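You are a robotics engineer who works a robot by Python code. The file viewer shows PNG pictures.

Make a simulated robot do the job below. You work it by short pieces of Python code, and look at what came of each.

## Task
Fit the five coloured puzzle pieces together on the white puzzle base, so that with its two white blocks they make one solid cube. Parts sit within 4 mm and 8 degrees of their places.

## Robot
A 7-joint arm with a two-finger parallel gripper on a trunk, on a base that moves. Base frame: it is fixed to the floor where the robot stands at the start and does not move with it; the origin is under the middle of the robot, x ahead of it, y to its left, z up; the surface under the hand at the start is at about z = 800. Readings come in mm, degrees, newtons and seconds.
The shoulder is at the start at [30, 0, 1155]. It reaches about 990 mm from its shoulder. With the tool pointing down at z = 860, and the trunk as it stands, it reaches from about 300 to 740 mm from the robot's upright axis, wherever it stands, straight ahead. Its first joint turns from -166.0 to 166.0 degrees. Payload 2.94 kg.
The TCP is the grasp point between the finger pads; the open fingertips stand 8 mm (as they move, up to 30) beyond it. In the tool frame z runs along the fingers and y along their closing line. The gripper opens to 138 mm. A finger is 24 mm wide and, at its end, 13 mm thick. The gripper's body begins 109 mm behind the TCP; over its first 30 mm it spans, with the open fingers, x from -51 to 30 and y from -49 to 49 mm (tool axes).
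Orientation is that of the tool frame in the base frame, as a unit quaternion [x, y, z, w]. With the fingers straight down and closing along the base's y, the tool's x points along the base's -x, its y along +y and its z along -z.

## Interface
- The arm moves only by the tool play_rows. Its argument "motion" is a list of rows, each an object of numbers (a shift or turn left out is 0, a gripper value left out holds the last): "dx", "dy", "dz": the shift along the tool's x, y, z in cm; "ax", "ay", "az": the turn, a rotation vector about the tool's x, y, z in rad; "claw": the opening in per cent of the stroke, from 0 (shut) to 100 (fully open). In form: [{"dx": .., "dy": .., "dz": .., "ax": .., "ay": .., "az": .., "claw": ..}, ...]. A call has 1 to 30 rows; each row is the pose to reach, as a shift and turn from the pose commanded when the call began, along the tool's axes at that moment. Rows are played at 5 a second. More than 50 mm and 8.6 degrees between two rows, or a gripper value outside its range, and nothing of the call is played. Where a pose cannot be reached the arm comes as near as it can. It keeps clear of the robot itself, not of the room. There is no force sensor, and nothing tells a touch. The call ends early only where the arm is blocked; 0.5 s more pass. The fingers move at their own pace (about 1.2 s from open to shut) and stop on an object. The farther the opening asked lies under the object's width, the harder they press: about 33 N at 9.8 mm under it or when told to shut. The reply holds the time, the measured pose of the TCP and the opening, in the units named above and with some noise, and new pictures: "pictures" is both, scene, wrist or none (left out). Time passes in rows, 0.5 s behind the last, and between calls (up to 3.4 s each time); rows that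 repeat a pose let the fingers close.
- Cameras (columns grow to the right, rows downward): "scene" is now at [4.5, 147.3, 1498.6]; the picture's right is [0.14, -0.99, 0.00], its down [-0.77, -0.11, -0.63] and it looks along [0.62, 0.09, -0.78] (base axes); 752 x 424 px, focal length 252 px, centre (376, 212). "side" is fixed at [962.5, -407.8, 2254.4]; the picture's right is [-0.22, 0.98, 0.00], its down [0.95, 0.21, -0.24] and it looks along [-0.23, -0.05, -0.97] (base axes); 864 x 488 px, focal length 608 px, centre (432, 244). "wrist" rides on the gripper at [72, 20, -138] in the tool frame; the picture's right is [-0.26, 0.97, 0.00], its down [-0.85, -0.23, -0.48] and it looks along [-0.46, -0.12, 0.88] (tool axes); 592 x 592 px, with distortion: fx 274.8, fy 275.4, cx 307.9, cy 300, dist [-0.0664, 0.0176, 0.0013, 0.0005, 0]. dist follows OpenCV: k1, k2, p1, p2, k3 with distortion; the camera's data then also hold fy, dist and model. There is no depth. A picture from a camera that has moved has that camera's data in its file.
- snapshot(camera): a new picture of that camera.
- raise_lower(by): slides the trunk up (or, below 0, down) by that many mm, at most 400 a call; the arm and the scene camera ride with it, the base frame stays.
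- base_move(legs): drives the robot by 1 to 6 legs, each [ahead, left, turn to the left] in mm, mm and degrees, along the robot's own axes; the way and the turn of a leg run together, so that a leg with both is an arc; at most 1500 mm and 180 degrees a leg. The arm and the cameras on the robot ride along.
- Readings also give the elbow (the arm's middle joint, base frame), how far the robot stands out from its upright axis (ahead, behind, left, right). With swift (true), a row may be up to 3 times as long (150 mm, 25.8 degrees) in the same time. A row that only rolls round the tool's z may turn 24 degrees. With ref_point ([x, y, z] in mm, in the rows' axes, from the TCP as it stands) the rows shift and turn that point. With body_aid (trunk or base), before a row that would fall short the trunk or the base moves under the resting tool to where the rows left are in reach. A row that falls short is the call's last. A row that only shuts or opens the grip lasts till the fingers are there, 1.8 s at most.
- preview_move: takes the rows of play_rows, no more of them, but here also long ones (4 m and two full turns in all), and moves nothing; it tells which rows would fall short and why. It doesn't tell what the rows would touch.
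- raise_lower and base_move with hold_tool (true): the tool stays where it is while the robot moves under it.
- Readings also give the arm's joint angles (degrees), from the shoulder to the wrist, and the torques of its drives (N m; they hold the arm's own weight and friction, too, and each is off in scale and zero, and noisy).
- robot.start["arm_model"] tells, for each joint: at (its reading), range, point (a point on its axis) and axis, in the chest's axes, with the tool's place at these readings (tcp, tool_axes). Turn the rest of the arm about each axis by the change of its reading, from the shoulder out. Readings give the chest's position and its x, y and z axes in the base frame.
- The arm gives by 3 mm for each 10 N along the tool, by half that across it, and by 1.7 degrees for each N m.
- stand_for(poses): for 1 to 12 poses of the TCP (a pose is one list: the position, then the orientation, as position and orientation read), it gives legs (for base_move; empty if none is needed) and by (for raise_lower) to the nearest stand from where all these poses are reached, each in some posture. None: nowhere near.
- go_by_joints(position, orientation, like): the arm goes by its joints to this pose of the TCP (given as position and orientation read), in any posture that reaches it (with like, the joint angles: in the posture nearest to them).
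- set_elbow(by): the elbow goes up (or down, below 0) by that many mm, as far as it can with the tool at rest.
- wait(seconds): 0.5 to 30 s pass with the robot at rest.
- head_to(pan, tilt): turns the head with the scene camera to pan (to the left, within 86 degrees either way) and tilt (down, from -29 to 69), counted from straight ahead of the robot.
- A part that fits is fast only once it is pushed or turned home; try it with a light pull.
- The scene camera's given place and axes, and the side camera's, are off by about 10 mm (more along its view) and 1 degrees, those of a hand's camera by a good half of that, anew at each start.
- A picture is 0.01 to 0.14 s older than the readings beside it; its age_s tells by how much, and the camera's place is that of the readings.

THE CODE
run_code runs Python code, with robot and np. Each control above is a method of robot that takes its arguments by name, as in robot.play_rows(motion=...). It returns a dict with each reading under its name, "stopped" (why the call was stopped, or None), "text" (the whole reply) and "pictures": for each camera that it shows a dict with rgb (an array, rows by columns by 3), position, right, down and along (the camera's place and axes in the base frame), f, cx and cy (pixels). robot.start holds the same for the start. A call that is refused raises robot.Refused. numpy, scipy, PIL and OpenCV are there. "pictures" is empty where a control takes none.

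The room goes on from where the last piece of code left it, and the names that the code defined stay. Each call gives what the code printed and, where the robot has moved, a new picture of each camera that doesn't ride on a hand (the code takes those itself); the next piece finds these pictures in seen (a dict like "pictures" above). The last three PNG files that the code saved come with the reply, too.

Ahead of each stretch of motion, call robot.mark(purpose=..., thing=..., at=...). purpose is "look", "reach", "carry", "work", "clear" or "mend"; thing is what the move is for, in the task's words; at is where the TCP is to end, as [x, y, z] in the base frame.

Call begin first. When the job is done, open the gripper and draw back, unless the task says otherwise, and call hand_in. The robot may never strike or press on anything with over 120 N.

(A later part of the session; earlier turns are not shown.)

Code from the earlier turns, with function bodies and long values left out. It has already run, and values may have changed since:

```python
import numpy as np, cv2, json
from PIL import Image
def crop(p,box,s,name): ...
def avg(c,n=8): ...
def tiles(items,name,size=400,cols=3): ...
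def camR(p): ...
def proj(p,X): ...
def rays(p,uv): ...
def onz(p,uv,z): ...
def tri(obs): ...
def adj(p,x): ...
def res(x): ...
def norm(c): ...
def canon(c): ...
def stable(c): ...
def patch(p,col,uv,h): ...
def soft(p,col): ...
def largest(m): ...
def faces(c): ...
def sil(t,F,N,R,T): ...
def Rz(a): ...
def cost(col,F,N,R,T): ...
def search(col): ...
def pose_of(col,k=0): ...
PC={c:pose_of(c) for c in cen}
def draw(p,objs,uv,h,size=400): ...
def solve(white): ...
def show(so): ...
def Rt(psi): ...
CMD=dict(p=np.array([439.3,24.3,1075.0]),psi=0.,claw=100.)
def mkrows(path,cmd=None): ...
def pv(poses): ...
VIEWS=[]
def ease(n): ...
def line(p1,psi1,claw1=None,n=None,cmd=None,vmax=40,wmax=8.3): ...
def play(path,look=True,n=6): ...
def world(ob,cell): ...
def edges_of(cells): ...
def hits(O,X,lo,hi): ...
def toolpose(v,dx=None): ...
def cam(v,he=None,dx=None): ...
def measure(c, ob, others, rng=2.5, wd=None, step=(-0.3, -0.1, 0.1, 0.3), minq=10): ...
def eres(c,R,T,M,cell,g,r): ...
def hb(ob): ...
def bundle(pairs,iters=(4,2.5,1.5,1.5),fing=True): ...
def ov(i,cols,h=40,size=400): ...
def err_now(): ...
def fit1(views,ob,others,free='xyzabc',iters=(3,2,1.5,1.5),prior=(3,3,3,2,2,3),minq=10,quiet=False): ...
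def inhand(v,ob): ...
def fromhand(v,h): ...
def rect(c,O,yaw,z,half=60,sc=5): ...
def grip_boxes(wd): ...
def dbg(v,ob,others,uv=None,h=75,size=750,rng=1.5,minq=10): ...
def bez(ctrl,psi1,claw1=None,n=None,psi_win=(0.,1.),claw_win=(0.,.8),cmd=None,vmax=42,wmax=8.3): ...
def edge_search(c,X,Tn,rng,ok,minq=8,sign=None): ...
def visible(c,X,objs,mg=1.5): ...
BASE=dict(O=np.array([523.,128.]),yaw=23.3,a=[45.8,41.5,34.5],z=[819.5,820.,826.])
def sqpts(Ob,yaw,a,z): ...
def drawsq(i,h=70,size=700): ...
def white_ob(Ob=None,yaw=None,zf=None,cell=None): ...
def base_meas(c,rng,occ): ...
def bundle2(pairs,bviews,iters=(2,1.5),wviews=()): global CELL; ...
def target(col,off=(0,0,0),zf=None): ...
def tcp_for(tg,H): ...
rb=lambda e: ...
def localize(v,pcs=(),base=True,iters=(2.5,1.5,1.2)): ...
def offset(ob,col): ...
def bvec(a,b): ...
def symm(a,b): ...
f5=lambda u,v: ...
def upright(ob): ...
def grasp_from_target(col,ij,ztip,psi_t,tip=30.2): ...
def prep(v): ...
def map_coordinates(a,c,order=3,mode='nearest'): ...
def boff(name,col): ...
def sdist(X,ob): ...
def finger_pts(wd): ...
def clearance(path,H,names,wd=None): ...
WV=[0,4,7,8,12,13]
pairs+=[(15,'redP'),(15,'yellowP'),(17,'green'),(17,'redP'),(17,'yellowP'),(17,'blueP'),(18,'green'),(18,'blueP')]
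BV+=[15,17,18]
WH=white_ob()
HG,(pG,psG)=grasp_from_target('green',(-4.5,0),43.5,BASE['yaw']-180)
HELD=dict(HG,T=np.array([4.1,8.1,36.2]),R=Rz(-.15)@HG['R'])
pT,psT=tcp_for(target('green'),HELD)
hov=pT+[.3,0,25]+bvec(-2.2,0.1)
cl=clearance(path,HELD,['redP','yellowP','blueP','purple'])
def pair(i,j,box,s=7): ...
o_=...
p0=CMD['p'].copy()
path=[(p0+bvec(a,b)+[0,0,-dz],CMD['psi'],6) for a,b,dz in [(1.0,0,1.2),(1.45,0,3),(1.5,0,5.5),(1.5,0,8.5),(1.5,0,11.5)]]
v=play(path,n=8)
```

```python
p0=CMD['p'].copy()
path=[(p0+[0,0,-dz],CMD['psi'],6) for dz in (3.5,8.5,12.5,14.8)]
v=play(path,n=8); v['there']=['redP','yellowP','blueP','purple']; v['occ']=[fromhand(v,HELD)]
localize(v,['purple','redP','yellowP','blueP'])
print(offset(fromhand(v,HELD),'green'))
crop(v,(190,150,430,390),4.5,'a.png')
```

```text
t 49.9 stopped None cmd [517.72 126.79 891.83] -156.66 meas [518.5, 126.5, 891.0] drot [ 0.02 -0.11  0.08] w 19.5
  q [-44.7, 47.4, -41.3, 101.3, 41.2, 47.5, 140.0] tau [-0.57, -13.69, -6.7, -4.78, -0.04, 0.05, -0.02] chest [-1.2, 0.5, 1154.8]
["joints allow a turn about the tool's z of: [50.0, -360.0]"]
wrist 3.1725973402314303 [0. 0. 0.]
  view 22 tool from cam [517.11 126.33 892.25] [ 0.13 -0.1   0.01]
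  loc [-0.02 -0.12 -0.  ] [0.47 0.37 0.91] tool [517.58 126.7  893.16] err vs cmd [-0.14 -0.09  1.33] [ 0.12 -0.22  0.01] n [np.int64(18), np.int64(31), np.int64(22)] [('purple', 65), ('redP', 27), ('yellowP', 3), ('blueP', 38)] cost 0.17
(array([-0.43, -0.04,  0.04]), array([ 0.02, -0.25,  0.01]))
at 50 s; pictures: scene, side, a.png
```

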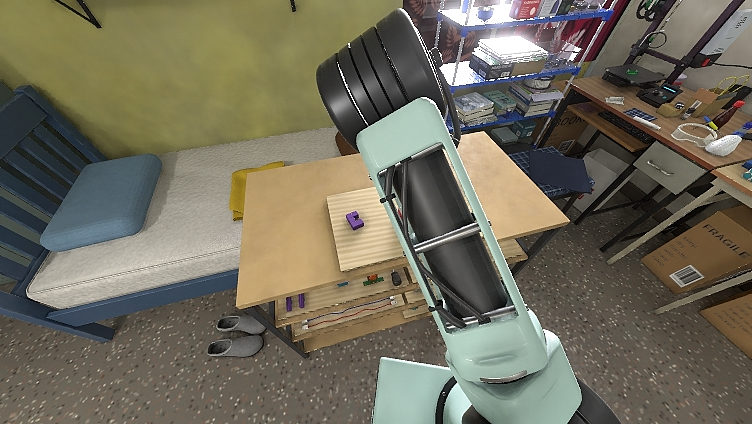

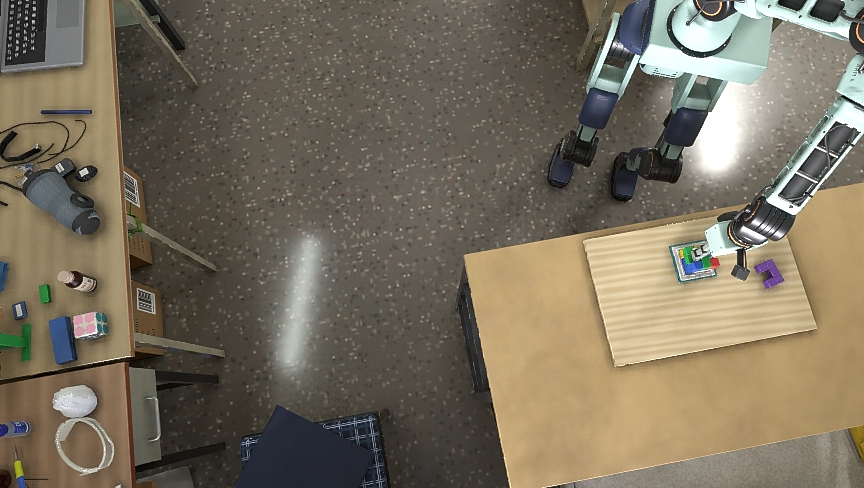

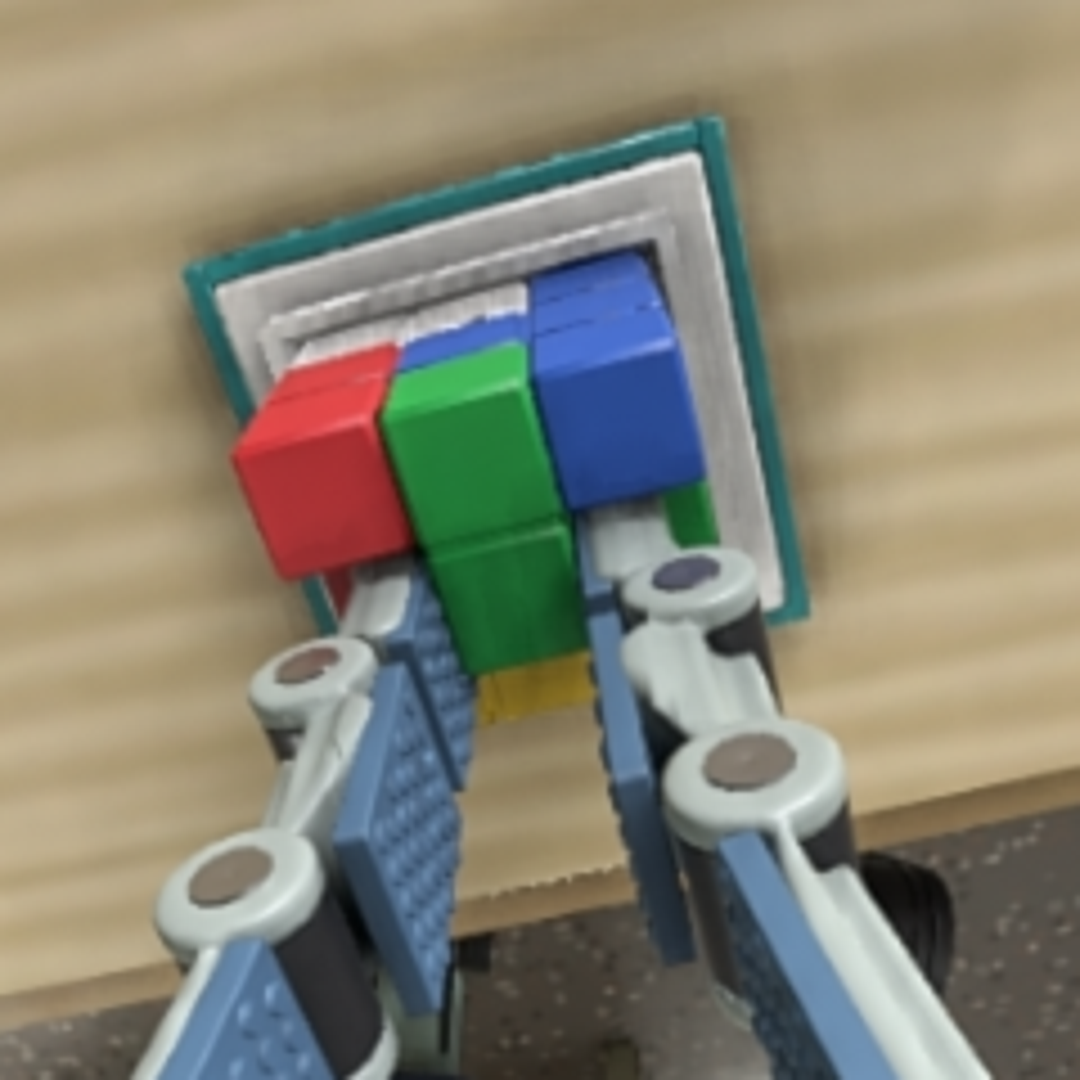

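```python
PC['greenP']=upright(dict(target('green'),lvl=1))
HP,(pP,psP)=grasp_from_target('purple',(-12,0),44,BASE['yaw'],tip=28); print(HP,pP,psP)
p0=CMD['p'].copy(); ps=CMD['psi']
robot.mark(purpose='clear',thing='green puzzle piece',at=(p0+[0,0,32]).tolist())
path=[(p0+[0,0,.8],ps,16),(p0+[0,0,1.2]+bvec(-.3,0),ps,22),(p0+[0,0,7]+bvec(-1,0),ps,24),(p0+[0,0,18]+bvec(-1.5,0),ps,24),(p0+[0,0,32]+bvec(-2,0),ps,26)]
v=play(path); TH=['redP','yellowP','blueP','greenP','purple']; v['there']=TH
crop(v,(190,150,430,390),4,'b.png')
robot.mark(purpose='reach',thing='purple puzzle piece',at=pP.tolist())
path=bez([CMD['p']+[0,30,12],np.r_[pP[:2]-[0,15],935],np.r_[pP[:2]+[.5,.5],878]],psP,claw1=60)
cl=clearance(path,None,TH); assert cl[:,5].min()>5
print(robot.preview_move(motion=mkrows(path))['text'])
v=play(path,n=8); v['there']=TH
crop(v,(0,0,592,592),2,'a.png')
```

```text
{'cells': array([[0, 1, 0],
       [1, 1, 0],
       [2, 1, 0],
       [0, 0, 0],
       [2, 0, 0]]), 'R': array([[ 0.,  1.,  0.],
       [ 1.,  0.,  0.],
       [ 0.,  0., -1.]]), 'T': array([-0.05,  0.  , 22.19])} [512.7  308.81 843.05] -53.347264030304196
t 51.5 stopped None cmd [515.88 126.   923.83] -156.66 meas [515.0, 125.6, 921.8] drot [ 0.05 -0.22  0.08] w 35.7
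  q [-46.5, 44.1, -43.7, 101.5, 38.6, 50.4, 141.7] tau [-0.13, -13.76, -6.5, -5.51, 0.05, 0.01, -0.01] chest [-1.4, 0.4, 1154.8]
["joints allow a turn about the tool's z of: [50.0, -360.0]"]
wrist 2.915961577648473 [0. 0. 0.]
  view 23 tool from cam [515.42 127.2  923.14] [ 0.09 -0.27  0.03]
[[ 515.9  132.1  925.7 -152.8    inf   17.2]
 [ 515.8  140.8  927.5 -148.     inf   19. ]
 [ 515.6  151.8  928.9 -142.2    inf   20.9]
 [ 515.4  164.6  929.7 -135.7    inf   22.5]
 [ 515.2  178.8  930.  -128.5    inf   23.6]
 [ 514.9  194.1  929.6 -120.9    inf   24.1]
 [ 514.6  210.   928.4 -113.     inf   24.7]
 [ 514.3  226.3  926.3 -105.     inf   34.1]
 [ 514.   242.3  923.3  -97.     inf   50.5]
 [ 513.7  257.8  919.1  -89.1    inf   68.5]
 [ 513.5  272.1  913.8  -81.5    inf   61.8]
 [ 513.3  284.8  907.3  -74.3    inf   53.8]
 [ 513.2  295.1  899.8  -67.8    inf   46.6]
 [ 513.1  302.6  891.7  -62.     inf   39. ]
 [ 513.2  307.1  884.   -57.2    inf   32.4]
 [ 513.2  309.3  878.   -53.3    inf   27.1]]
every row is in reach
t 55.1 stopped None cmd [513.2  309.31 878.  ] -53.35 meas [512.6, 309.0, 877.6] drot [-0.15 -0.05  0.27] w 82.9
  q [-44.2, 50.7, -17.6, 84.0, 18.0, 48.2, 73.7] tau [0.51, -17.19, -3.21, -5.72, 0.23, -0.18, -0.01] chest [-1.3, 0.5, 1154.8]
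["joints allow a turn about the tool's z of: [120.0, -290.0]"]
wrist 4.767043597067398 [0. 0. 0.]
  view 24 tool from cam [512.85 308.27 877.28] [-0.23  0.01  0.27]
at 55 s; pictures: scene, side, b.png, a.png
```

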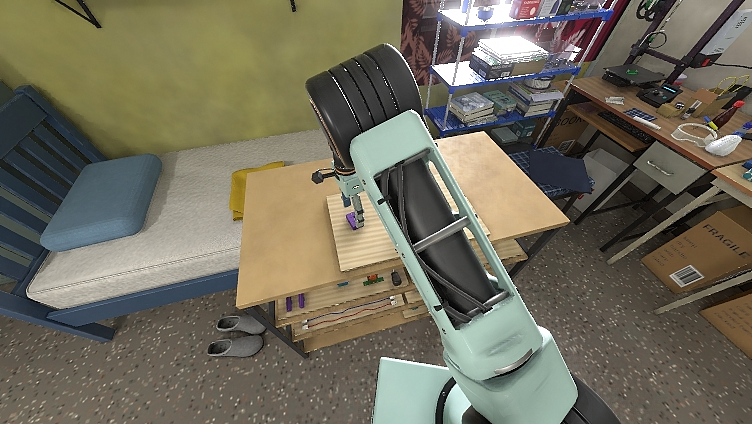

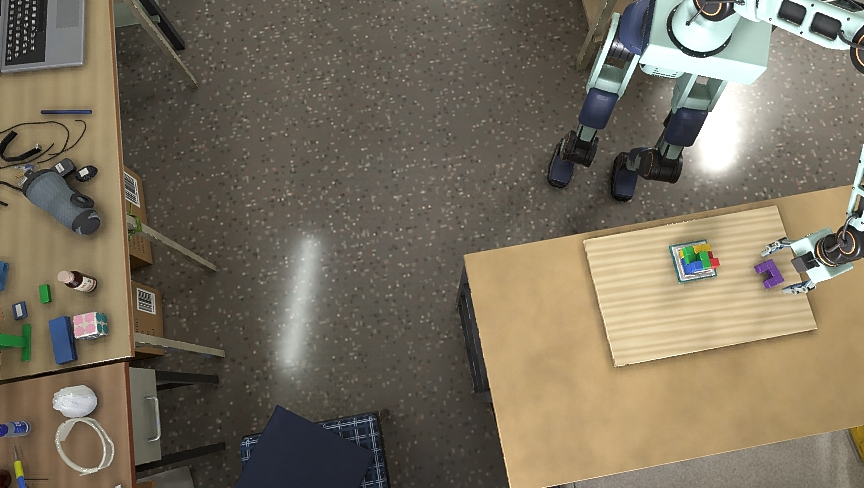

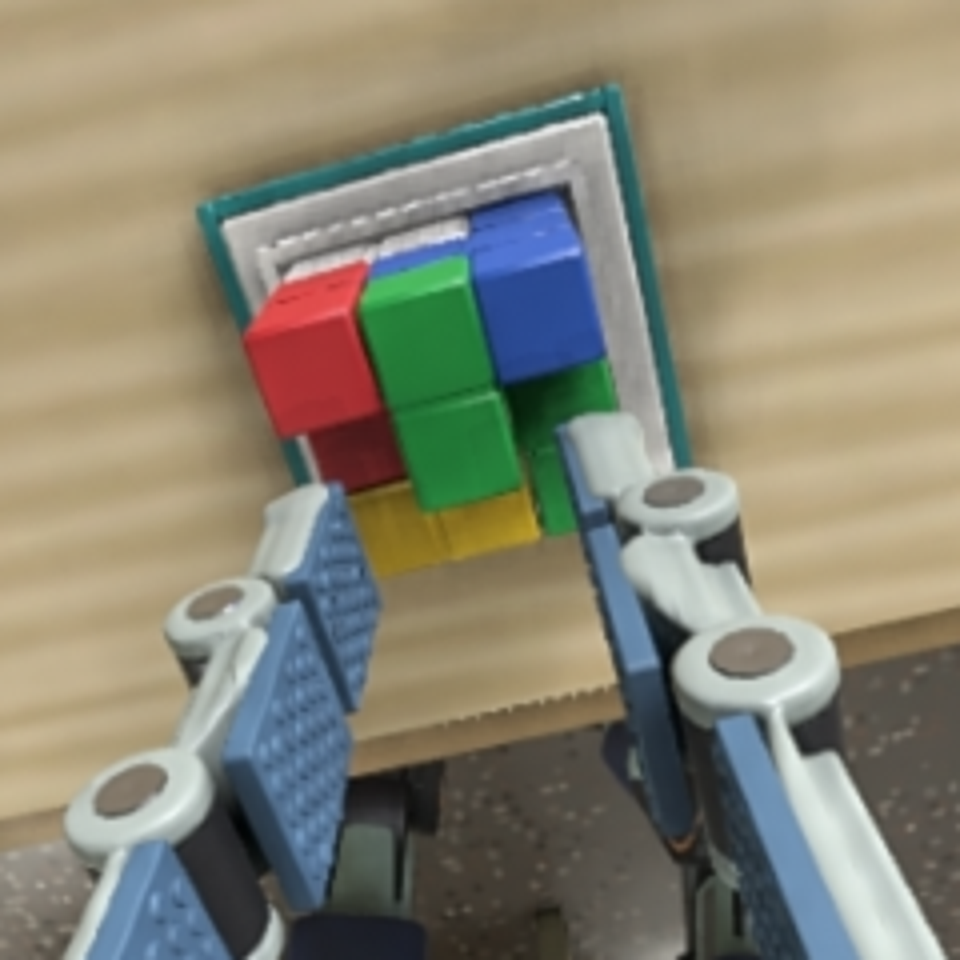

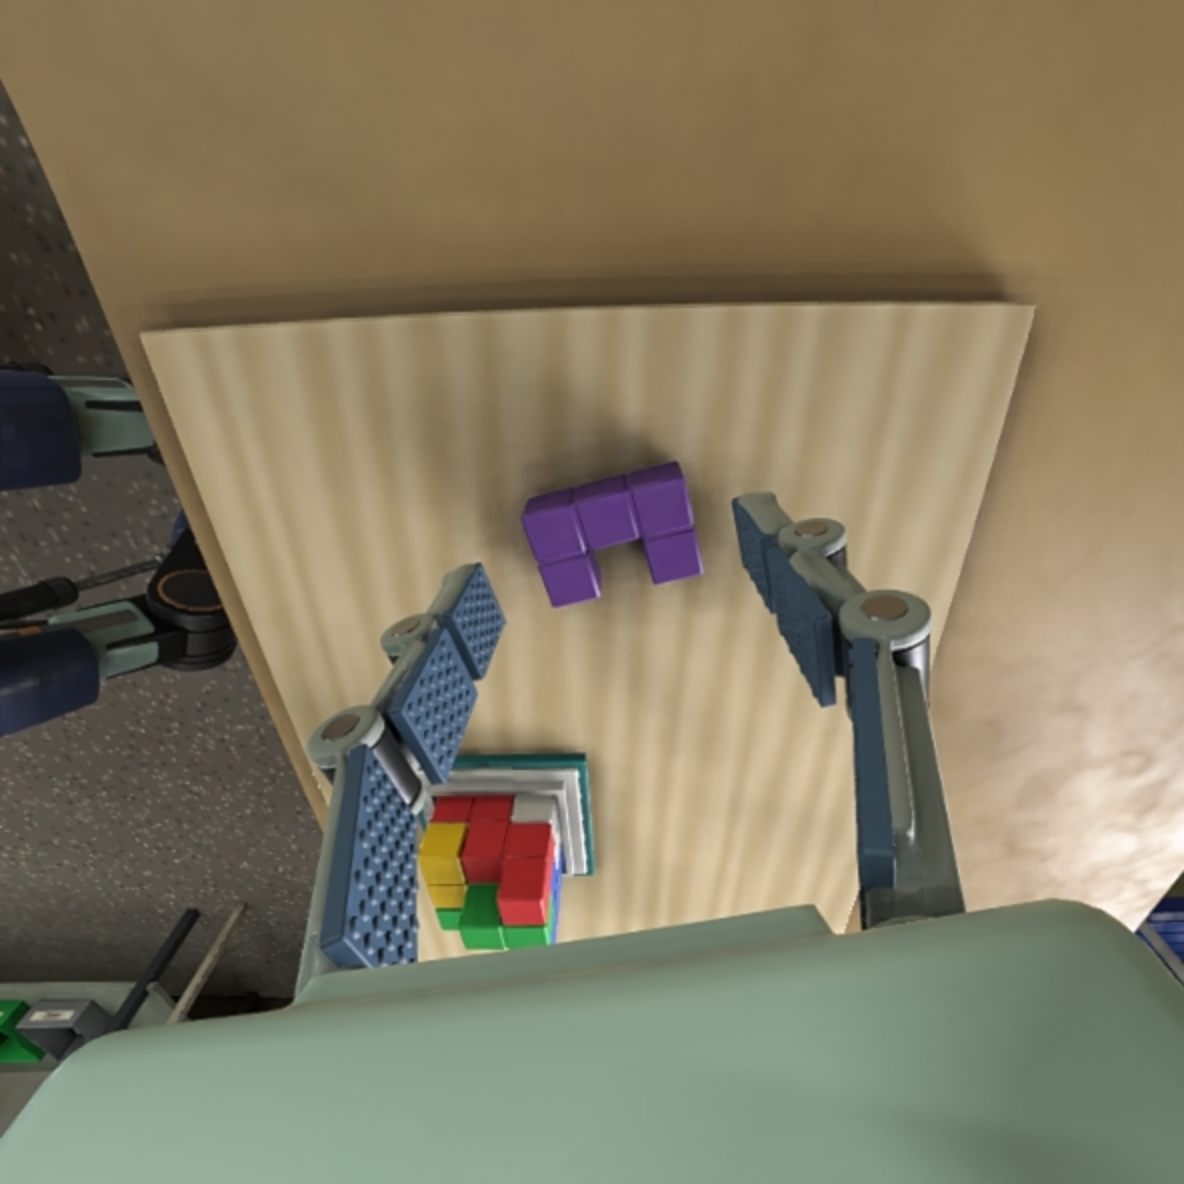

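```python
localize(VIEWS[23],['purple','redP','yellowP','blueP','greenP']); localize(VIEWS[24],['purple','redP','yellowP','greenP'])
pairs+=[(23,k) for k in TH]+[(24,k) for k in ('purple','redP','yellowP','greenP')]
BV+=[23,24]
bundle2(pairs,BV,iters=(1.5,),wviews=WV)
WH=white_ob()
for c in ('red','yellow','blue','green'): boff(c+'P',c)
HP,(pP,psP)=grasp_from_target('purple',(-12,0),44,BASE['yaw'],tip=28)
e=err_now(); print(pP,psP,e)
assert np.abs(e).max()<2.5
tgt=pP-np.r_[e[:2]*.7,0]
robot.mark(purpose='reach',thing='purple puzzle piece',at=pP.tolist())
path=line(tgt,psP-.15,claw1=54,n=4); path+=[(tgt,path[-1][1],35)]
v=play(path,n=8); v['there']=TH[:4]; v['occ']=[fromhand(v,HP)]
localize(v,['redP','yellowP'])
for fr in ('xyzabc','xyzc','xyc'):
    o_=fit1([v],PC['purple'],[],free=fr); H=inhand(v,o_); print(H['T'],H['R'].ravel())
H=inhand(v,PC['purple']); print('unmoved',H['T'],H['R'].ravel(),'plan',HP['T'])
Image.fromarray(dbg(v,PC['purple'],[],(310,295),90,900)).save('a.png')
```

```text
loc [ 0.08 -0.04  0.01] [ 0.95 -0.74 -0.3 ] tool [516.37 126.46 922.84] err vs cmd [ 0.49  0.46 -0.99] [ 0.16 -0.31  0.04] n [np.int64(17), np.int64(32), np.int64(23)] [('purple', 68), ('redP', 19), ('yellowP', 7), ('blueP', 20), ('greenP', 11)] cost 0.18
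  loc [ 0.   -0.01 -0.03] [-0.67  1.04 -0.37] tool [512.18 309.31 876.91] err vs cmd [-1.02 -0.   -1.09] [-0.23  0.    0.24] n [np.int64(3), np.int64(22), np.int64(20)] [('purple', 64), ('redP', 5)] cost 0.17
he [ 0.64 -0.21  0.08] [2.03 1.2  0.89] sd [0.03 0.04 0.06] [0.18 0.18 1.01]
cell g r Z0 tips [ 19.91   0.24   1.29 811.35   7.98  29.09  11.46] [0.03 0.03 0.1  1.02 0.96 1.15 0.15]
base [521.86 128.51  23.44  46.13  42.04  35.06 816.72 818.09 824.95 819.2 ] [0.15 0.15 0.07 0.07 0.05 0.04 1.04 1.03 1.03 1.03]
 view 0 [-0.02  0.05 -0.  ] [-0.65  0.09 -0.65]
 view 1 [ 0.01  0.03 -0.1 ] [-0.75  0.48  0.43]
 view 2 [0.04 0.03 0.06] [-0.33  0.45  0.16]
 view 3 [ 0.   -0.01  0.02] [-0.37 -0.6  -0.51]
 view 4 [-0.07 -0.04 -0.05] [-0.21 -0.57  0.76]
 view 5 [ 0.03  0.01 -0.06] [-0.64  0.49 -0.77]
 view 6 [-0.    0.    0.11] [ 0.84  0.14 -1.09]
 view 7 [ 0.   -0.    0.04] [ 0.31 -0.44 -0.43]
 view 8 [ 0.07 -0.06  0.08] [-0.17  0.24  0.76]
 view 10 [-0.02  0.02 -0.07] [ 0.77 -0.93  0.07]
 view 12 [ 0.03 -0.07 -0.01] [ 1.14  0.69 -0.7 ]
 view 13 [-0.02  0.    0.07] [-0.31 -0.05  0.22]
 view 15 [ 0.01 -0.06  0.  ] [ 0.41 -0.32  0.25]
 view 17 [ 0.01 -0.04  0.01] [-0.16  0.34  0.88]
 view 18 [ 0.02  0.04 -0.04] [-0.13  0.    1.14]
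 view 23 [ 0.06 -0.03  0.01] [ 0.81 -0.75 -0.34]
 view 24 [-0.    0.01 -0.01] [-0.56  0.74 -0.2 ]
  blue [671.53 139.54 837.  ] -17.93 [(0, 40, 0.15), (1, 78, 0.26), (2, 89, 0.25), (8, 68, 0.31), (10, 68, 0.13), (12, 70, 0.13), (13, 49, 0.37)]
  blueP [542.48 120.42 845.08] 23.4 [(17, 26, 0.31), (18, 19, 0.26), (23, 26, 0.07)]
  green [621.24  -9.87 829.03] -27.73 [(0, 48, 0.25), (1, 55, 0.25), (2, 28, 0.13), (3, 46, 0.12), (4, 64, 0.24), (5, 63, 0.15), (6, 68, 0.25), (7, 57, 0.23), (8, 42, 0.26), (13, 90, 0.19), (17, 45, 0.26), (18, 45, 0.15)]
  greenP [524.82 120.58 857.02] 23.04 [(23, 13, 0.22)]
  purple [512.84 308.58 821.07] 36.6 [(0, 92, 0.15), (1, 64, 0.14), (4, 90, 0.23), (5, 90, 0.26), (6, 90, 0.24), (7, 93, 0.26), (8, 76, 0.21), (23, 69, 0.14), (24, 66, 0.27)]
  red [699.99  -0.36 837.  ] 31.77 [(0, 77, 0.13), (1, 46, 0.25), (2, 52, 0.26)]
  redP [517.95 148.28 845.08] 23.34 [(7, 50, 0.62), (8, 23, 0.13), (10, 50, 0.19), (12, 41, 0.27), (13, 35, 0.15), (15, 8, 0.32), (17, 12, 0.13), (23, 26, 0.36), (24, 9, 0.35)]
  yellow [600.75 187.76 829.03] -23.14 [(2, 72, 0.19), (4, 9, 0.13), (6, 38, 0.37), (7, 63, 0.36), (8, 41, 0.35)]
  yellowP [507.34 122.36 837.12] 23.45 [(12, 30, 0.45), (13, 47, 0.15), (15, 24, 0.23), (17, 24, 0.33), (23, 7, 0.34)]
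redP offset [ 0.29 -0.22  0.  ] -0.1
yellowP offset [0.15 0.14 0.  ] 0.02
blueP offset [-0.23  0.3   0.  ] -0.04
greenP offset [-0.44 -0.49  0.  ] -0.4
[512.8  308.63 843.3 ] -53.40014985103748 [-0.91 -0.31 -0.92]
t 56.8 stopped None cmd [513.44 308.84 843.3 ] -53.55 meas [513.1, 308.2, 842.7] drot [ 0.05  0.1  -0.04] w 59.1
  q [-43.4, 54.3, -16.6, 83.5, 19.1, 45.1, 73.4] tau [0.02, -17.52, -3.58, -5.71, 0.1, -0.06, -0.06] chest [-1.2, 0.5, 1154.8]
["joints allow a turn about the tool's z of: [120.0, -290.0]"]
wrist 3.323407293605437 [0. 0. 0.]
  view 25 tool from cam [513.33 308.76 844.05] [-0.03  0.2  -0.15]
  loc [ 0.02  0.01 -0.01] [-0.31  0.25 -0.87] tool [513.02 309.01 843.17] err vs cmd [-0.42  0.17 -0.13] [-0.01  0.21 -0.16] n [np.int64(18), np.int64(15)] [] cost 0.16
  fit d [ 0.26  0.81 -0.08 -1.06 -0.08 -0.51] sd [0.1  0.19 0.4  0.64 0.61 0.28] T [513.1  309.39 820.99] yaw 36.09 up [-0.08  1.06] [(60, 0.18)]
[ 0.22  0.35 22.19] [-0.    1.    0.02  1.    0.    0.01  0.01  0.02 -1.  ]
  fit d [ 0.21  0.89  0.22 -0.28] sd [0.11 0.18 0.39 0.2 ] T [513.05 309.47 821.29] yaw 36.32 up [0. 0.] [(58, 0.23)]
[ 0.31  0.36 21.88] [ 0.  1.  0.  1. -0. -0. -0.  0. -1.]
  fit d [ 0.27  0.8  -0.34] sd [0.08 0.08 0.21] T [513.11 309.38 821.07] yaw 36.26 up [0. 0.] [(59, 0.24)]
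[ 0.2   0.35 22.1 ] [-0.  1.  0.  1.  0. -0. -0.  0. -1.]
unmoved [-0.28 -0.34 22.1 ] [ 0.01  1.    0.    1.   -0.01 -0.   -0.    0.   -1.  ] plan [-0.06 -0.   22.23]
at 57 s; pictures: scene, side, a.png
```

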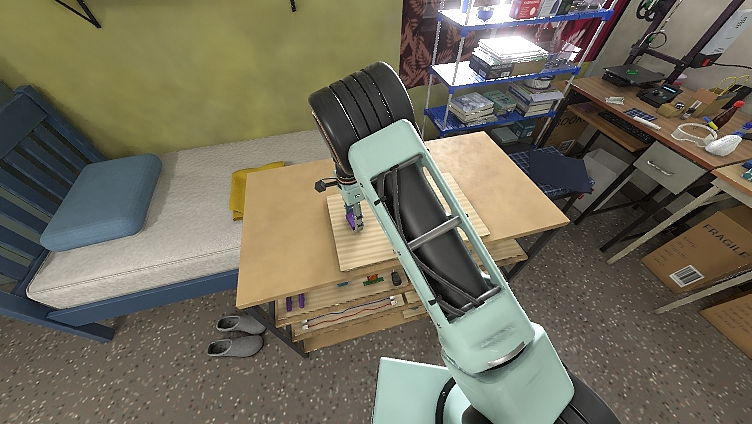

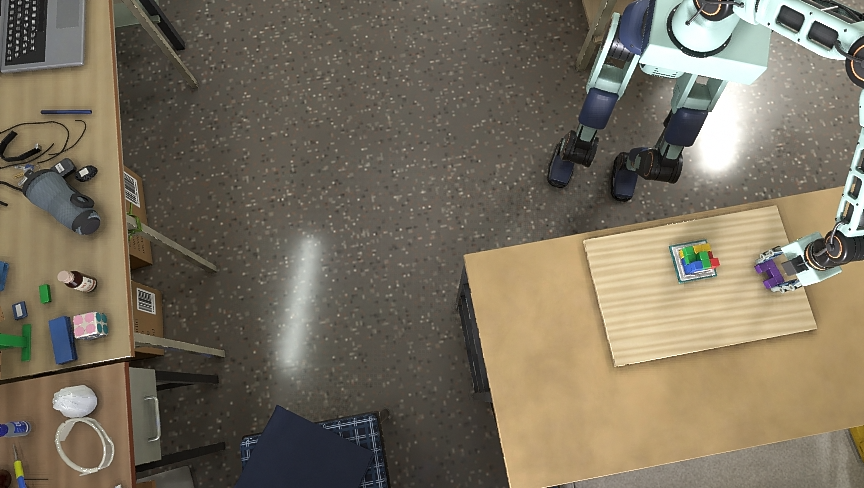

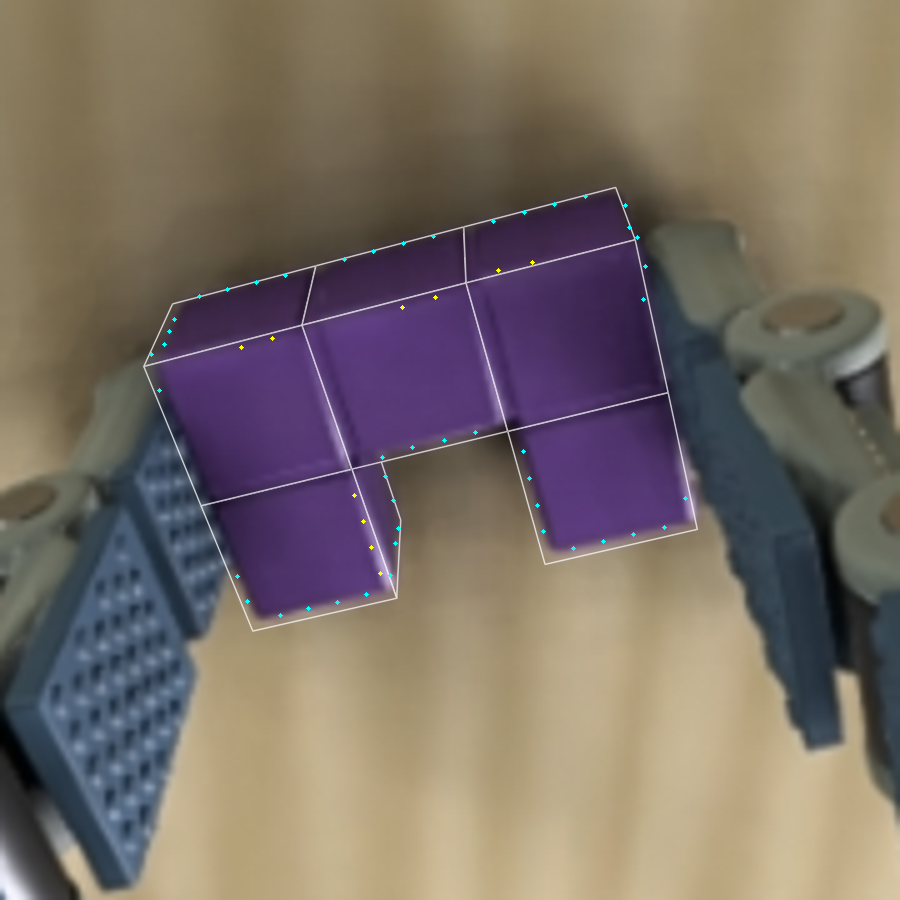

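```python
HELD=dict(HP,T=np.array([.15,.3,22.1]))
pT,psT=tcp_for(target('purple'),HELD); print(pT,psT)
hov=pT+[.4,0,25]+bvec(-1.0,0)
path=bez([CMD['p']+[0,-5,85],hov+[-8,45,35],hov],psT,psi_win=(.05,.85))
cl=clearance(path,HELD,TH[:4],wd=59.3)
assert cl[:,4:].min()>3
robot.mark(purpose='carry',thing='purple puzzle piece',at=pT.tolist())
v=play(path,n=10); v['there']=TH[:4]; v['occ']=[fromhand(v,HELD)]
localize(v,TH[:4])
print(offset(fromhand(v,HELD),'purple'))
o_=fit1([v],fromhand(v,HELD),[PC[k] for k in TH[:4]],free='xyc'); print(offset(o_,'purple'))
crop(v,(190,150,430,390),4.5,'a.png')
Image.fromarray(dbg(v,fromhand(v,HELD),[PC[k] for k in TH[:4]]+[WH],(310,265),90,900)).save('b.png')
```

```text
[511.16 123.55 891.07] 23.43844365071458
[[513.4 308.  851.2 -52.7 111.1 113.7]
 [513.3 305.4 862.1 -48.4 107.2 107.9]
 [512.9 299.9 874.9 -42.8 100.6  99. ]
 [512.3 290.9 888.2 -36.2  90.8  87.4]
 [511.5 278.2 900.7 -28.9  77.9  74.6]
 [510.6 262.4 911.4 -21.1  62.6  59.5]
 [509.7 244.5 920.  -13.1  46.9  43.1]
 [508.8 225.5 926.2  -5.1  32.9  30.1]
 [508.2 206.  930.1   2.5  23.2  25.1]
 [507.8 187.  931.8   9.5  20.9  25.5]
 [507.7 169.1 931.3  15.6  20.9  26.1]
 [508.  153.2 929.   20.6  18.5  23.8]
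 [508.7 139.8 925.1  23.4  14.7  20.3]
 [509.7 129.7 920.4  23.4  10.   17.5]
 [510.6 123.1 916.1  23.4   5.6  15.1]]
t 60.2 stopped None cmd [510.64 123.15 916.07] 23.44 meas [512.2, 123.1, 914.4] drot [ 0.02 -0.11 -0.01] w 59.1
  q [-15.4, 35.9, -1.4, 102.7, 1.3, 41.3, -10.1] tau [-0.43, -14.69, -0.99, -5.58, 0.03, -0.11, 0.01] chest [-1.1, 0.5, 1154.3]
["joints allow a turn about the tool's z of: [230.0, -210.0]"]
wrist 6.6167410004348755 [0. 0. 0.]
  view 26 tool from cam [511.86 122.5  915.67] [ 0.02 -0.05 -0.11]
  loc [ 0.04  0.04 -0.03] [-1.66  0.2   0.2 ] tool [510.21 122.7  915.87] err vs cmd [-0.44 -0.45 -0.2 ] [ 0.06 -0.01 -0.14] n [np.int64(13), np.int64(27), np.int64(21)] [('redP', 6), ('yellowP', 16), ('blueP', 4), ('greenP', 12)] cost 0.12
(array([-1.2 , -0.38, 24.81]), array([ 0.05, -0.04, -0.14]))
  fit d [ 0.24  0.04 -0.35] sd [0.08 0.07 0.23] T [510.19 122.98 893.77] yaw 112.95 up [-0.01 -0.06] [(61, 0.39)]
(array([-0.97, -0.44, 24.81]), array([ 0.05, -0.04, -0.49]))
at 60 s; pictures: scene, side, a.png, b.png
```

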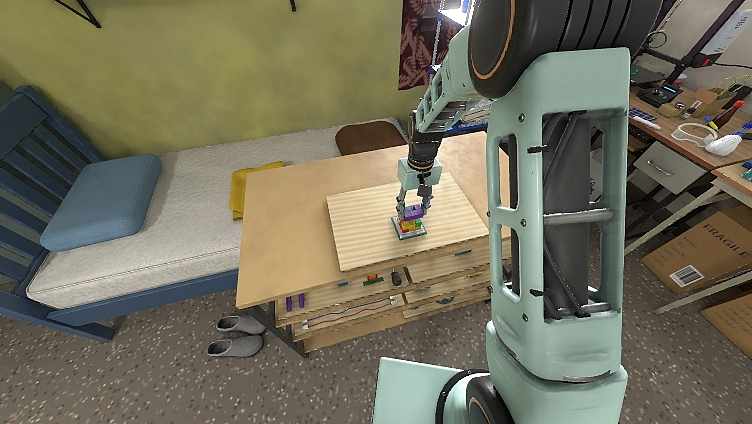

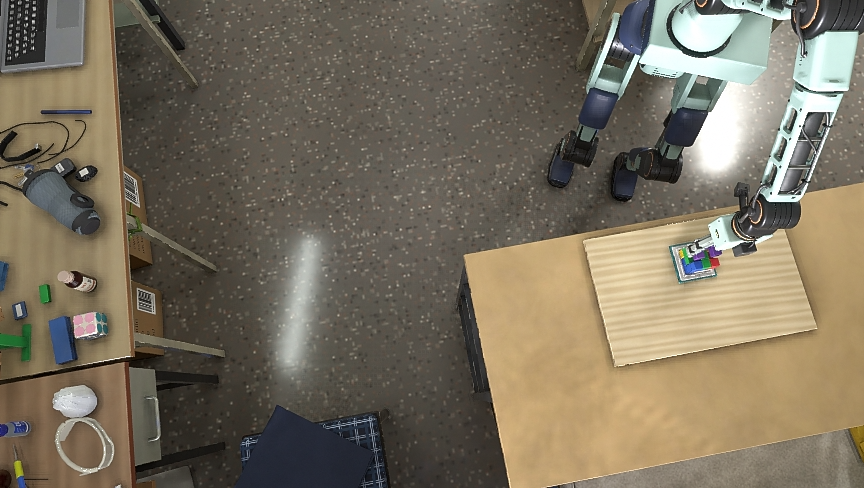

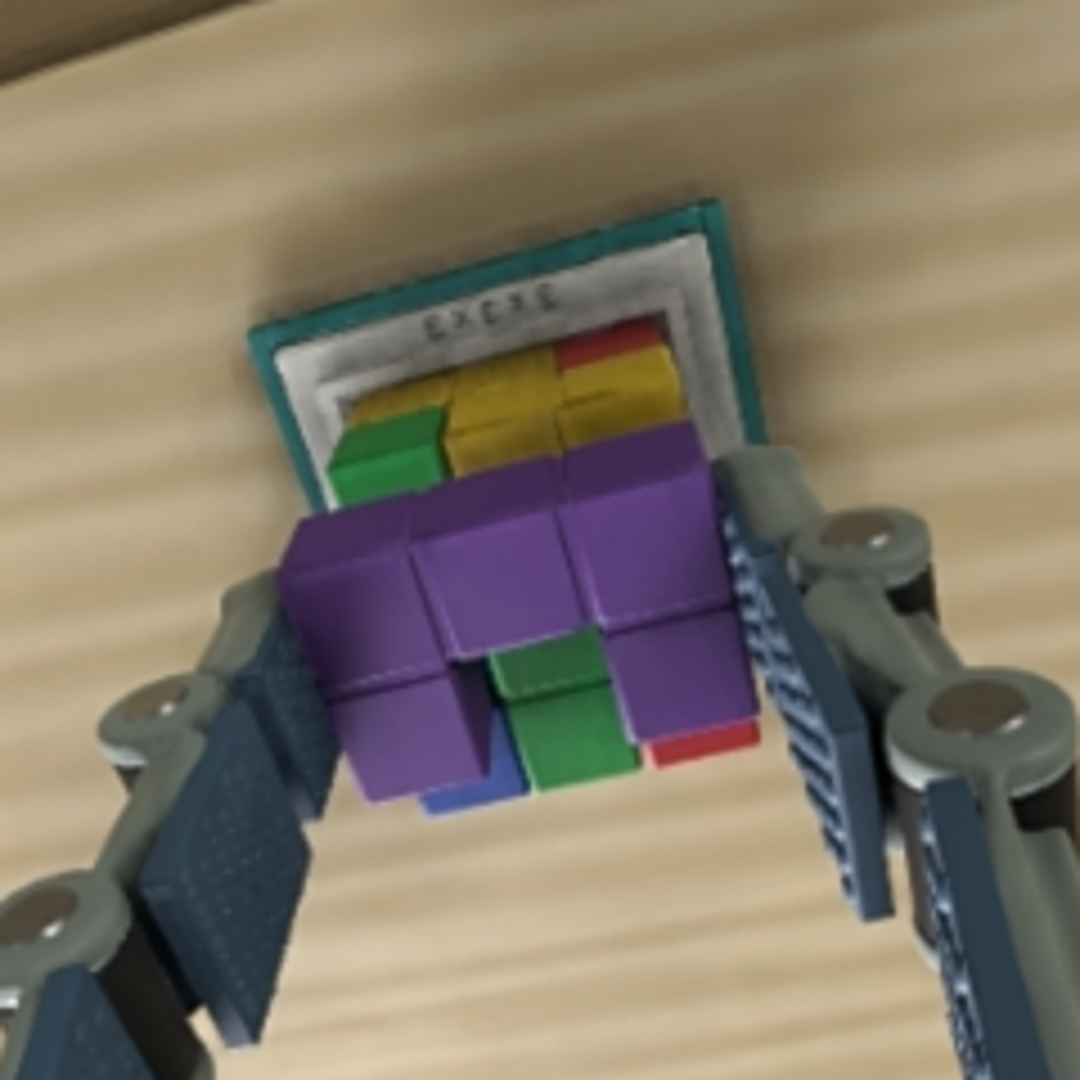

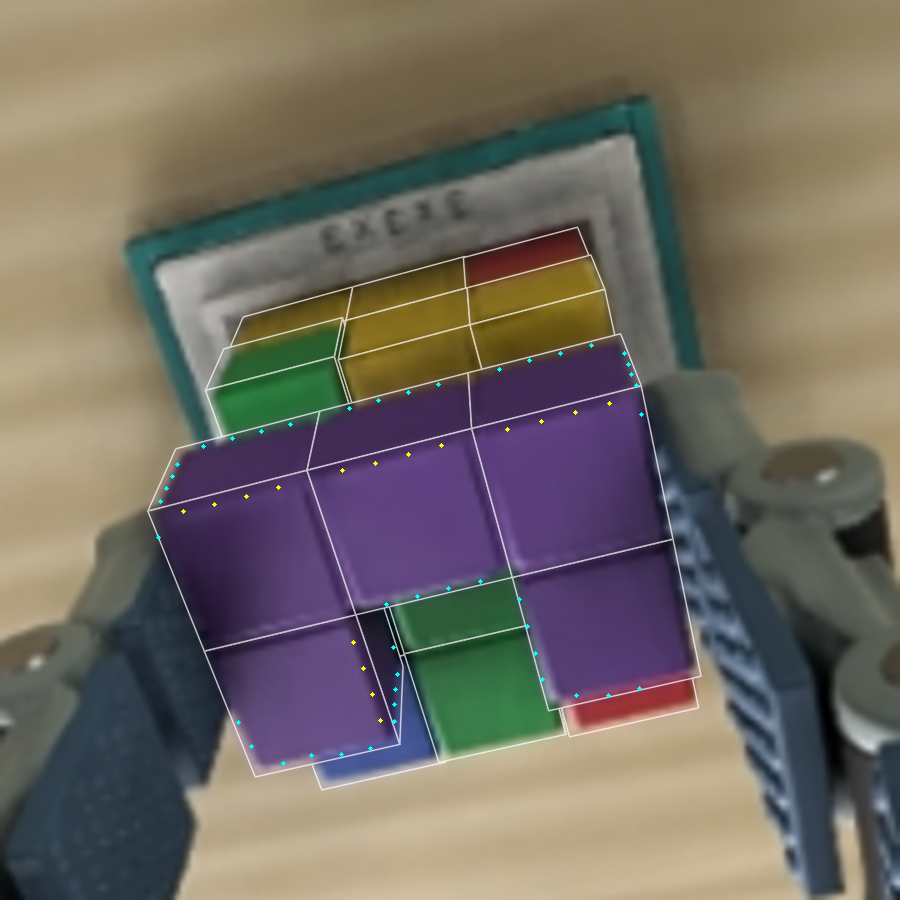

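```python
p0=CMD['p'].copy()
path=[(p0+bvec(a,b)+[0,0,-dz],CMD['psi']+.2,35) for a,b,dz in [(.2,.2,2),(.3,.2,4.5),(.3,.2,7.5),(.4,.2,12),(.5,.2,17.5),(.7,.2,22.5),(.7,.2,25.7)]]
v=play(path,n=10); v['there']=TH[:4]; v['occ']=[fromhand(v,HELD)]
localize(v,TH[:4])
print(offset(fromhand(v,HELD),'purple'))
o_=fit1([v],fromhand(v,HELD),[PC[k] for k in TH[:4]],free='xyc'); print(offset(o_,'purple'))
crop(v,(190,150,430,390),4.5,'a.png')
```

```text
t 61.9 stopped None cmd [511.21 123.61 890.37] 23.64 meas [510.8, 123.1, 890.6] drot [0.   0.   0.01] w 59.1
  q [-15.3, 38.7, -1.2, 102.9, 1.2, 38.4, -10.3] tau [0.57, -14.12, -0.72, -5.33, 0.12, -0.06, -0.08] chest [-1.2, 0.5, 1154.3]
["joints allow a turn about the tool's z of: [230.0, -210.0]"]
wrist 4.034261470129211 [0. 0. 0.]
  view 27 tool from cam [511.81 123.37 891.01] [-0.03 -0.09 -0.08]
  loc [ 0.04  0.03 -0.02] [-1.54 -0.17  0.22] tool [510.28 123.2  891.24] err vs cmd [-0.93 -0.41  0.87] [ 0.01 -0.07 -0.09] n [np.int64(11), np.int64(26), np.int64(17)] [('redP', 7), ('yellowP', 6), ('blueP', 8), ('greenP', 13)] cost 0.17
(array([-0.92,  0.03,  0.17]), array([-0.02, -0.06,  0.11]))
  fit d [0.04 0.01 0.08] sd [0.1  0.1  0.31] T [510.08 123.43 869.13] yaw 113.62 up [-0.07 -0.01] [(32, 0.32)]
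(array([-0.89,  0.03,  0.17]), array([-0.02, -0.06,  0.18]))
at 62 s; pictures: scene, side, a.png
```

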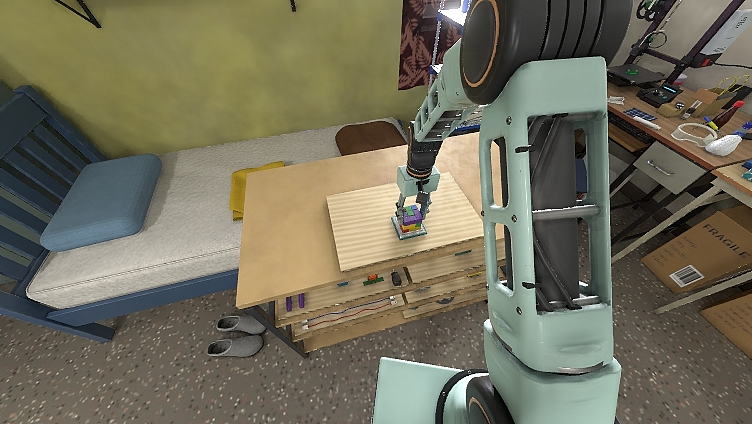

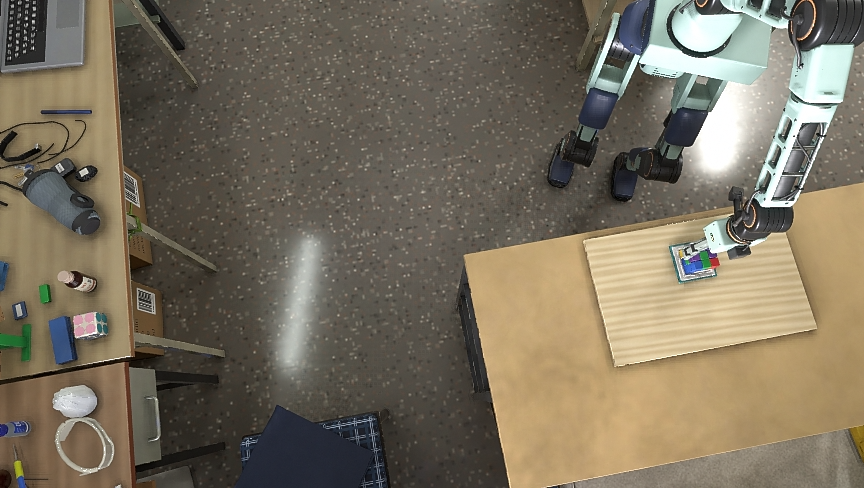

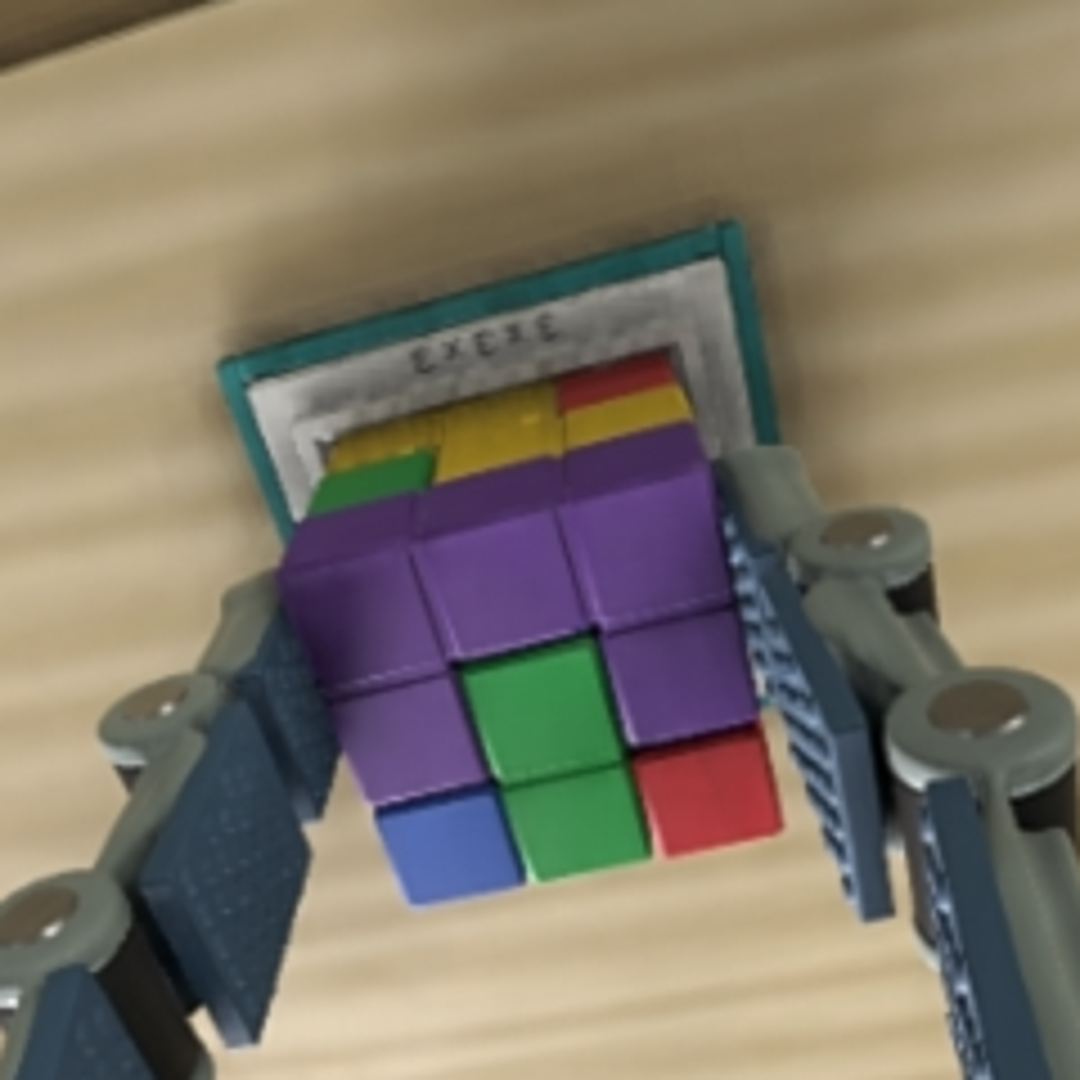

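```python
PC['purpleP']=upright(dict(target('purple',(-.7,0,0)),lvl=2))
p0=CMD['p'].copy(); ps=CMD['psi']
end=p0+[-35,-12,115]
robot.mark(purpose='clear',thing='purple puzzle piece',at=end.tolist())
path=[(p0+[0,0,.3],ps,47),(p0+[0,0,1],ps,57),(p0+[0,0,9],ps,67),(p0+[-1,0,28],ps,78),(p0+[-7,-2,55],ps,90),(p0+[-18,-6,83],ps,100),(p0+[-29,-10,104],ps,100),(end,ps,100)]
v=play(path,n=12); ALL=[c+'P' for c in ('red','yellow','blue','green','purple')]; v['there']=ALL
localize(v,[])
for k in ALL:
    try:
        o_=fit1([v],PC[k],[PC[o] for o in ALL if o!=k]+[WH],free='xyc',quiet=True); print(k,Rz(BASE['yaw']).T@(o_['T']-target(k[:-1])['T']),round(o_['yaw']-BASE['yaw'],2))
    except Exception as ex: print(k,'too few edges',ex)
c=cam(v); uv=tuple(np.round(proj(c,np.r_[BASE['O'],850])[0]).astype(int))
ideal=[target(k[:-1]) for k in ALL]+[WH]
raw=np.array(Image.fromarray(v['rgb']).crop((uv[0]-60,uv[1]-60,uv[0]+60,uv[1]+60)).resize((700,700),Image.BICUBIC))
Image.fromarray(np.hstack([raw,draw(c,ideal,uv,60,700)])).save('a.png')
s2=avg('scene',4); d2=avg('side',4)
tiles([(s2,(411,221),24),(d2,(696,262),32)],'b.png',size=600,cols=2)
```

```text
t 64.5 stopped None cmd [ 476.21  111.61 1005.37] 23.64 meas [477.5, 111.1, 1005.0] drot [ 0.16 -0.2  -0.1 ] w 137.8
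  q [-15.0, 22.4, -1.3, 107.5, 0.7, 49.9, -10.3] tau [0.09, -12.24, -0.66, -6.76, 0.13, 0.11, -0.06] chest [-1.0, 0.5, 1154.3]
["joints allow a turn about the tool's z of: [230.0, -210.0]"]
wrist 3.6145887540790516 [0. 0. 0.]
  view 28 tool from cam [ 477.22  111.41 1005.95] [ 0.03 -0.27 -0.  ]
  loc [-0.01  0.02 -0.05] [-0.9  -0.24  0.04] tool [ 476.32  111.17 1005.99] err vs cmd [ 0.12 -0.44  0.62] [ 0.02 -0.24 -0.05] n [np.int64(34), np.int64(38), np.int64(22)] [] cost 0.13
redP [-0.41  0.91  0.  ] -2.41
yellowP [-0.86  0.01  0.  ] -1.27
blueP [-0.61  0.77  0.  ] -0.29
greenP [-0.49  0.14  0.  ] -1.31
purpleP [-0.57 -0.17  0.  ] 0.89
scene 0.6103958585694882 [0. 0. 0.]
side 0.6023119847908035 [0. 0. 0.]
at 64 s; pictures: scene, side, a.png, b.png
```

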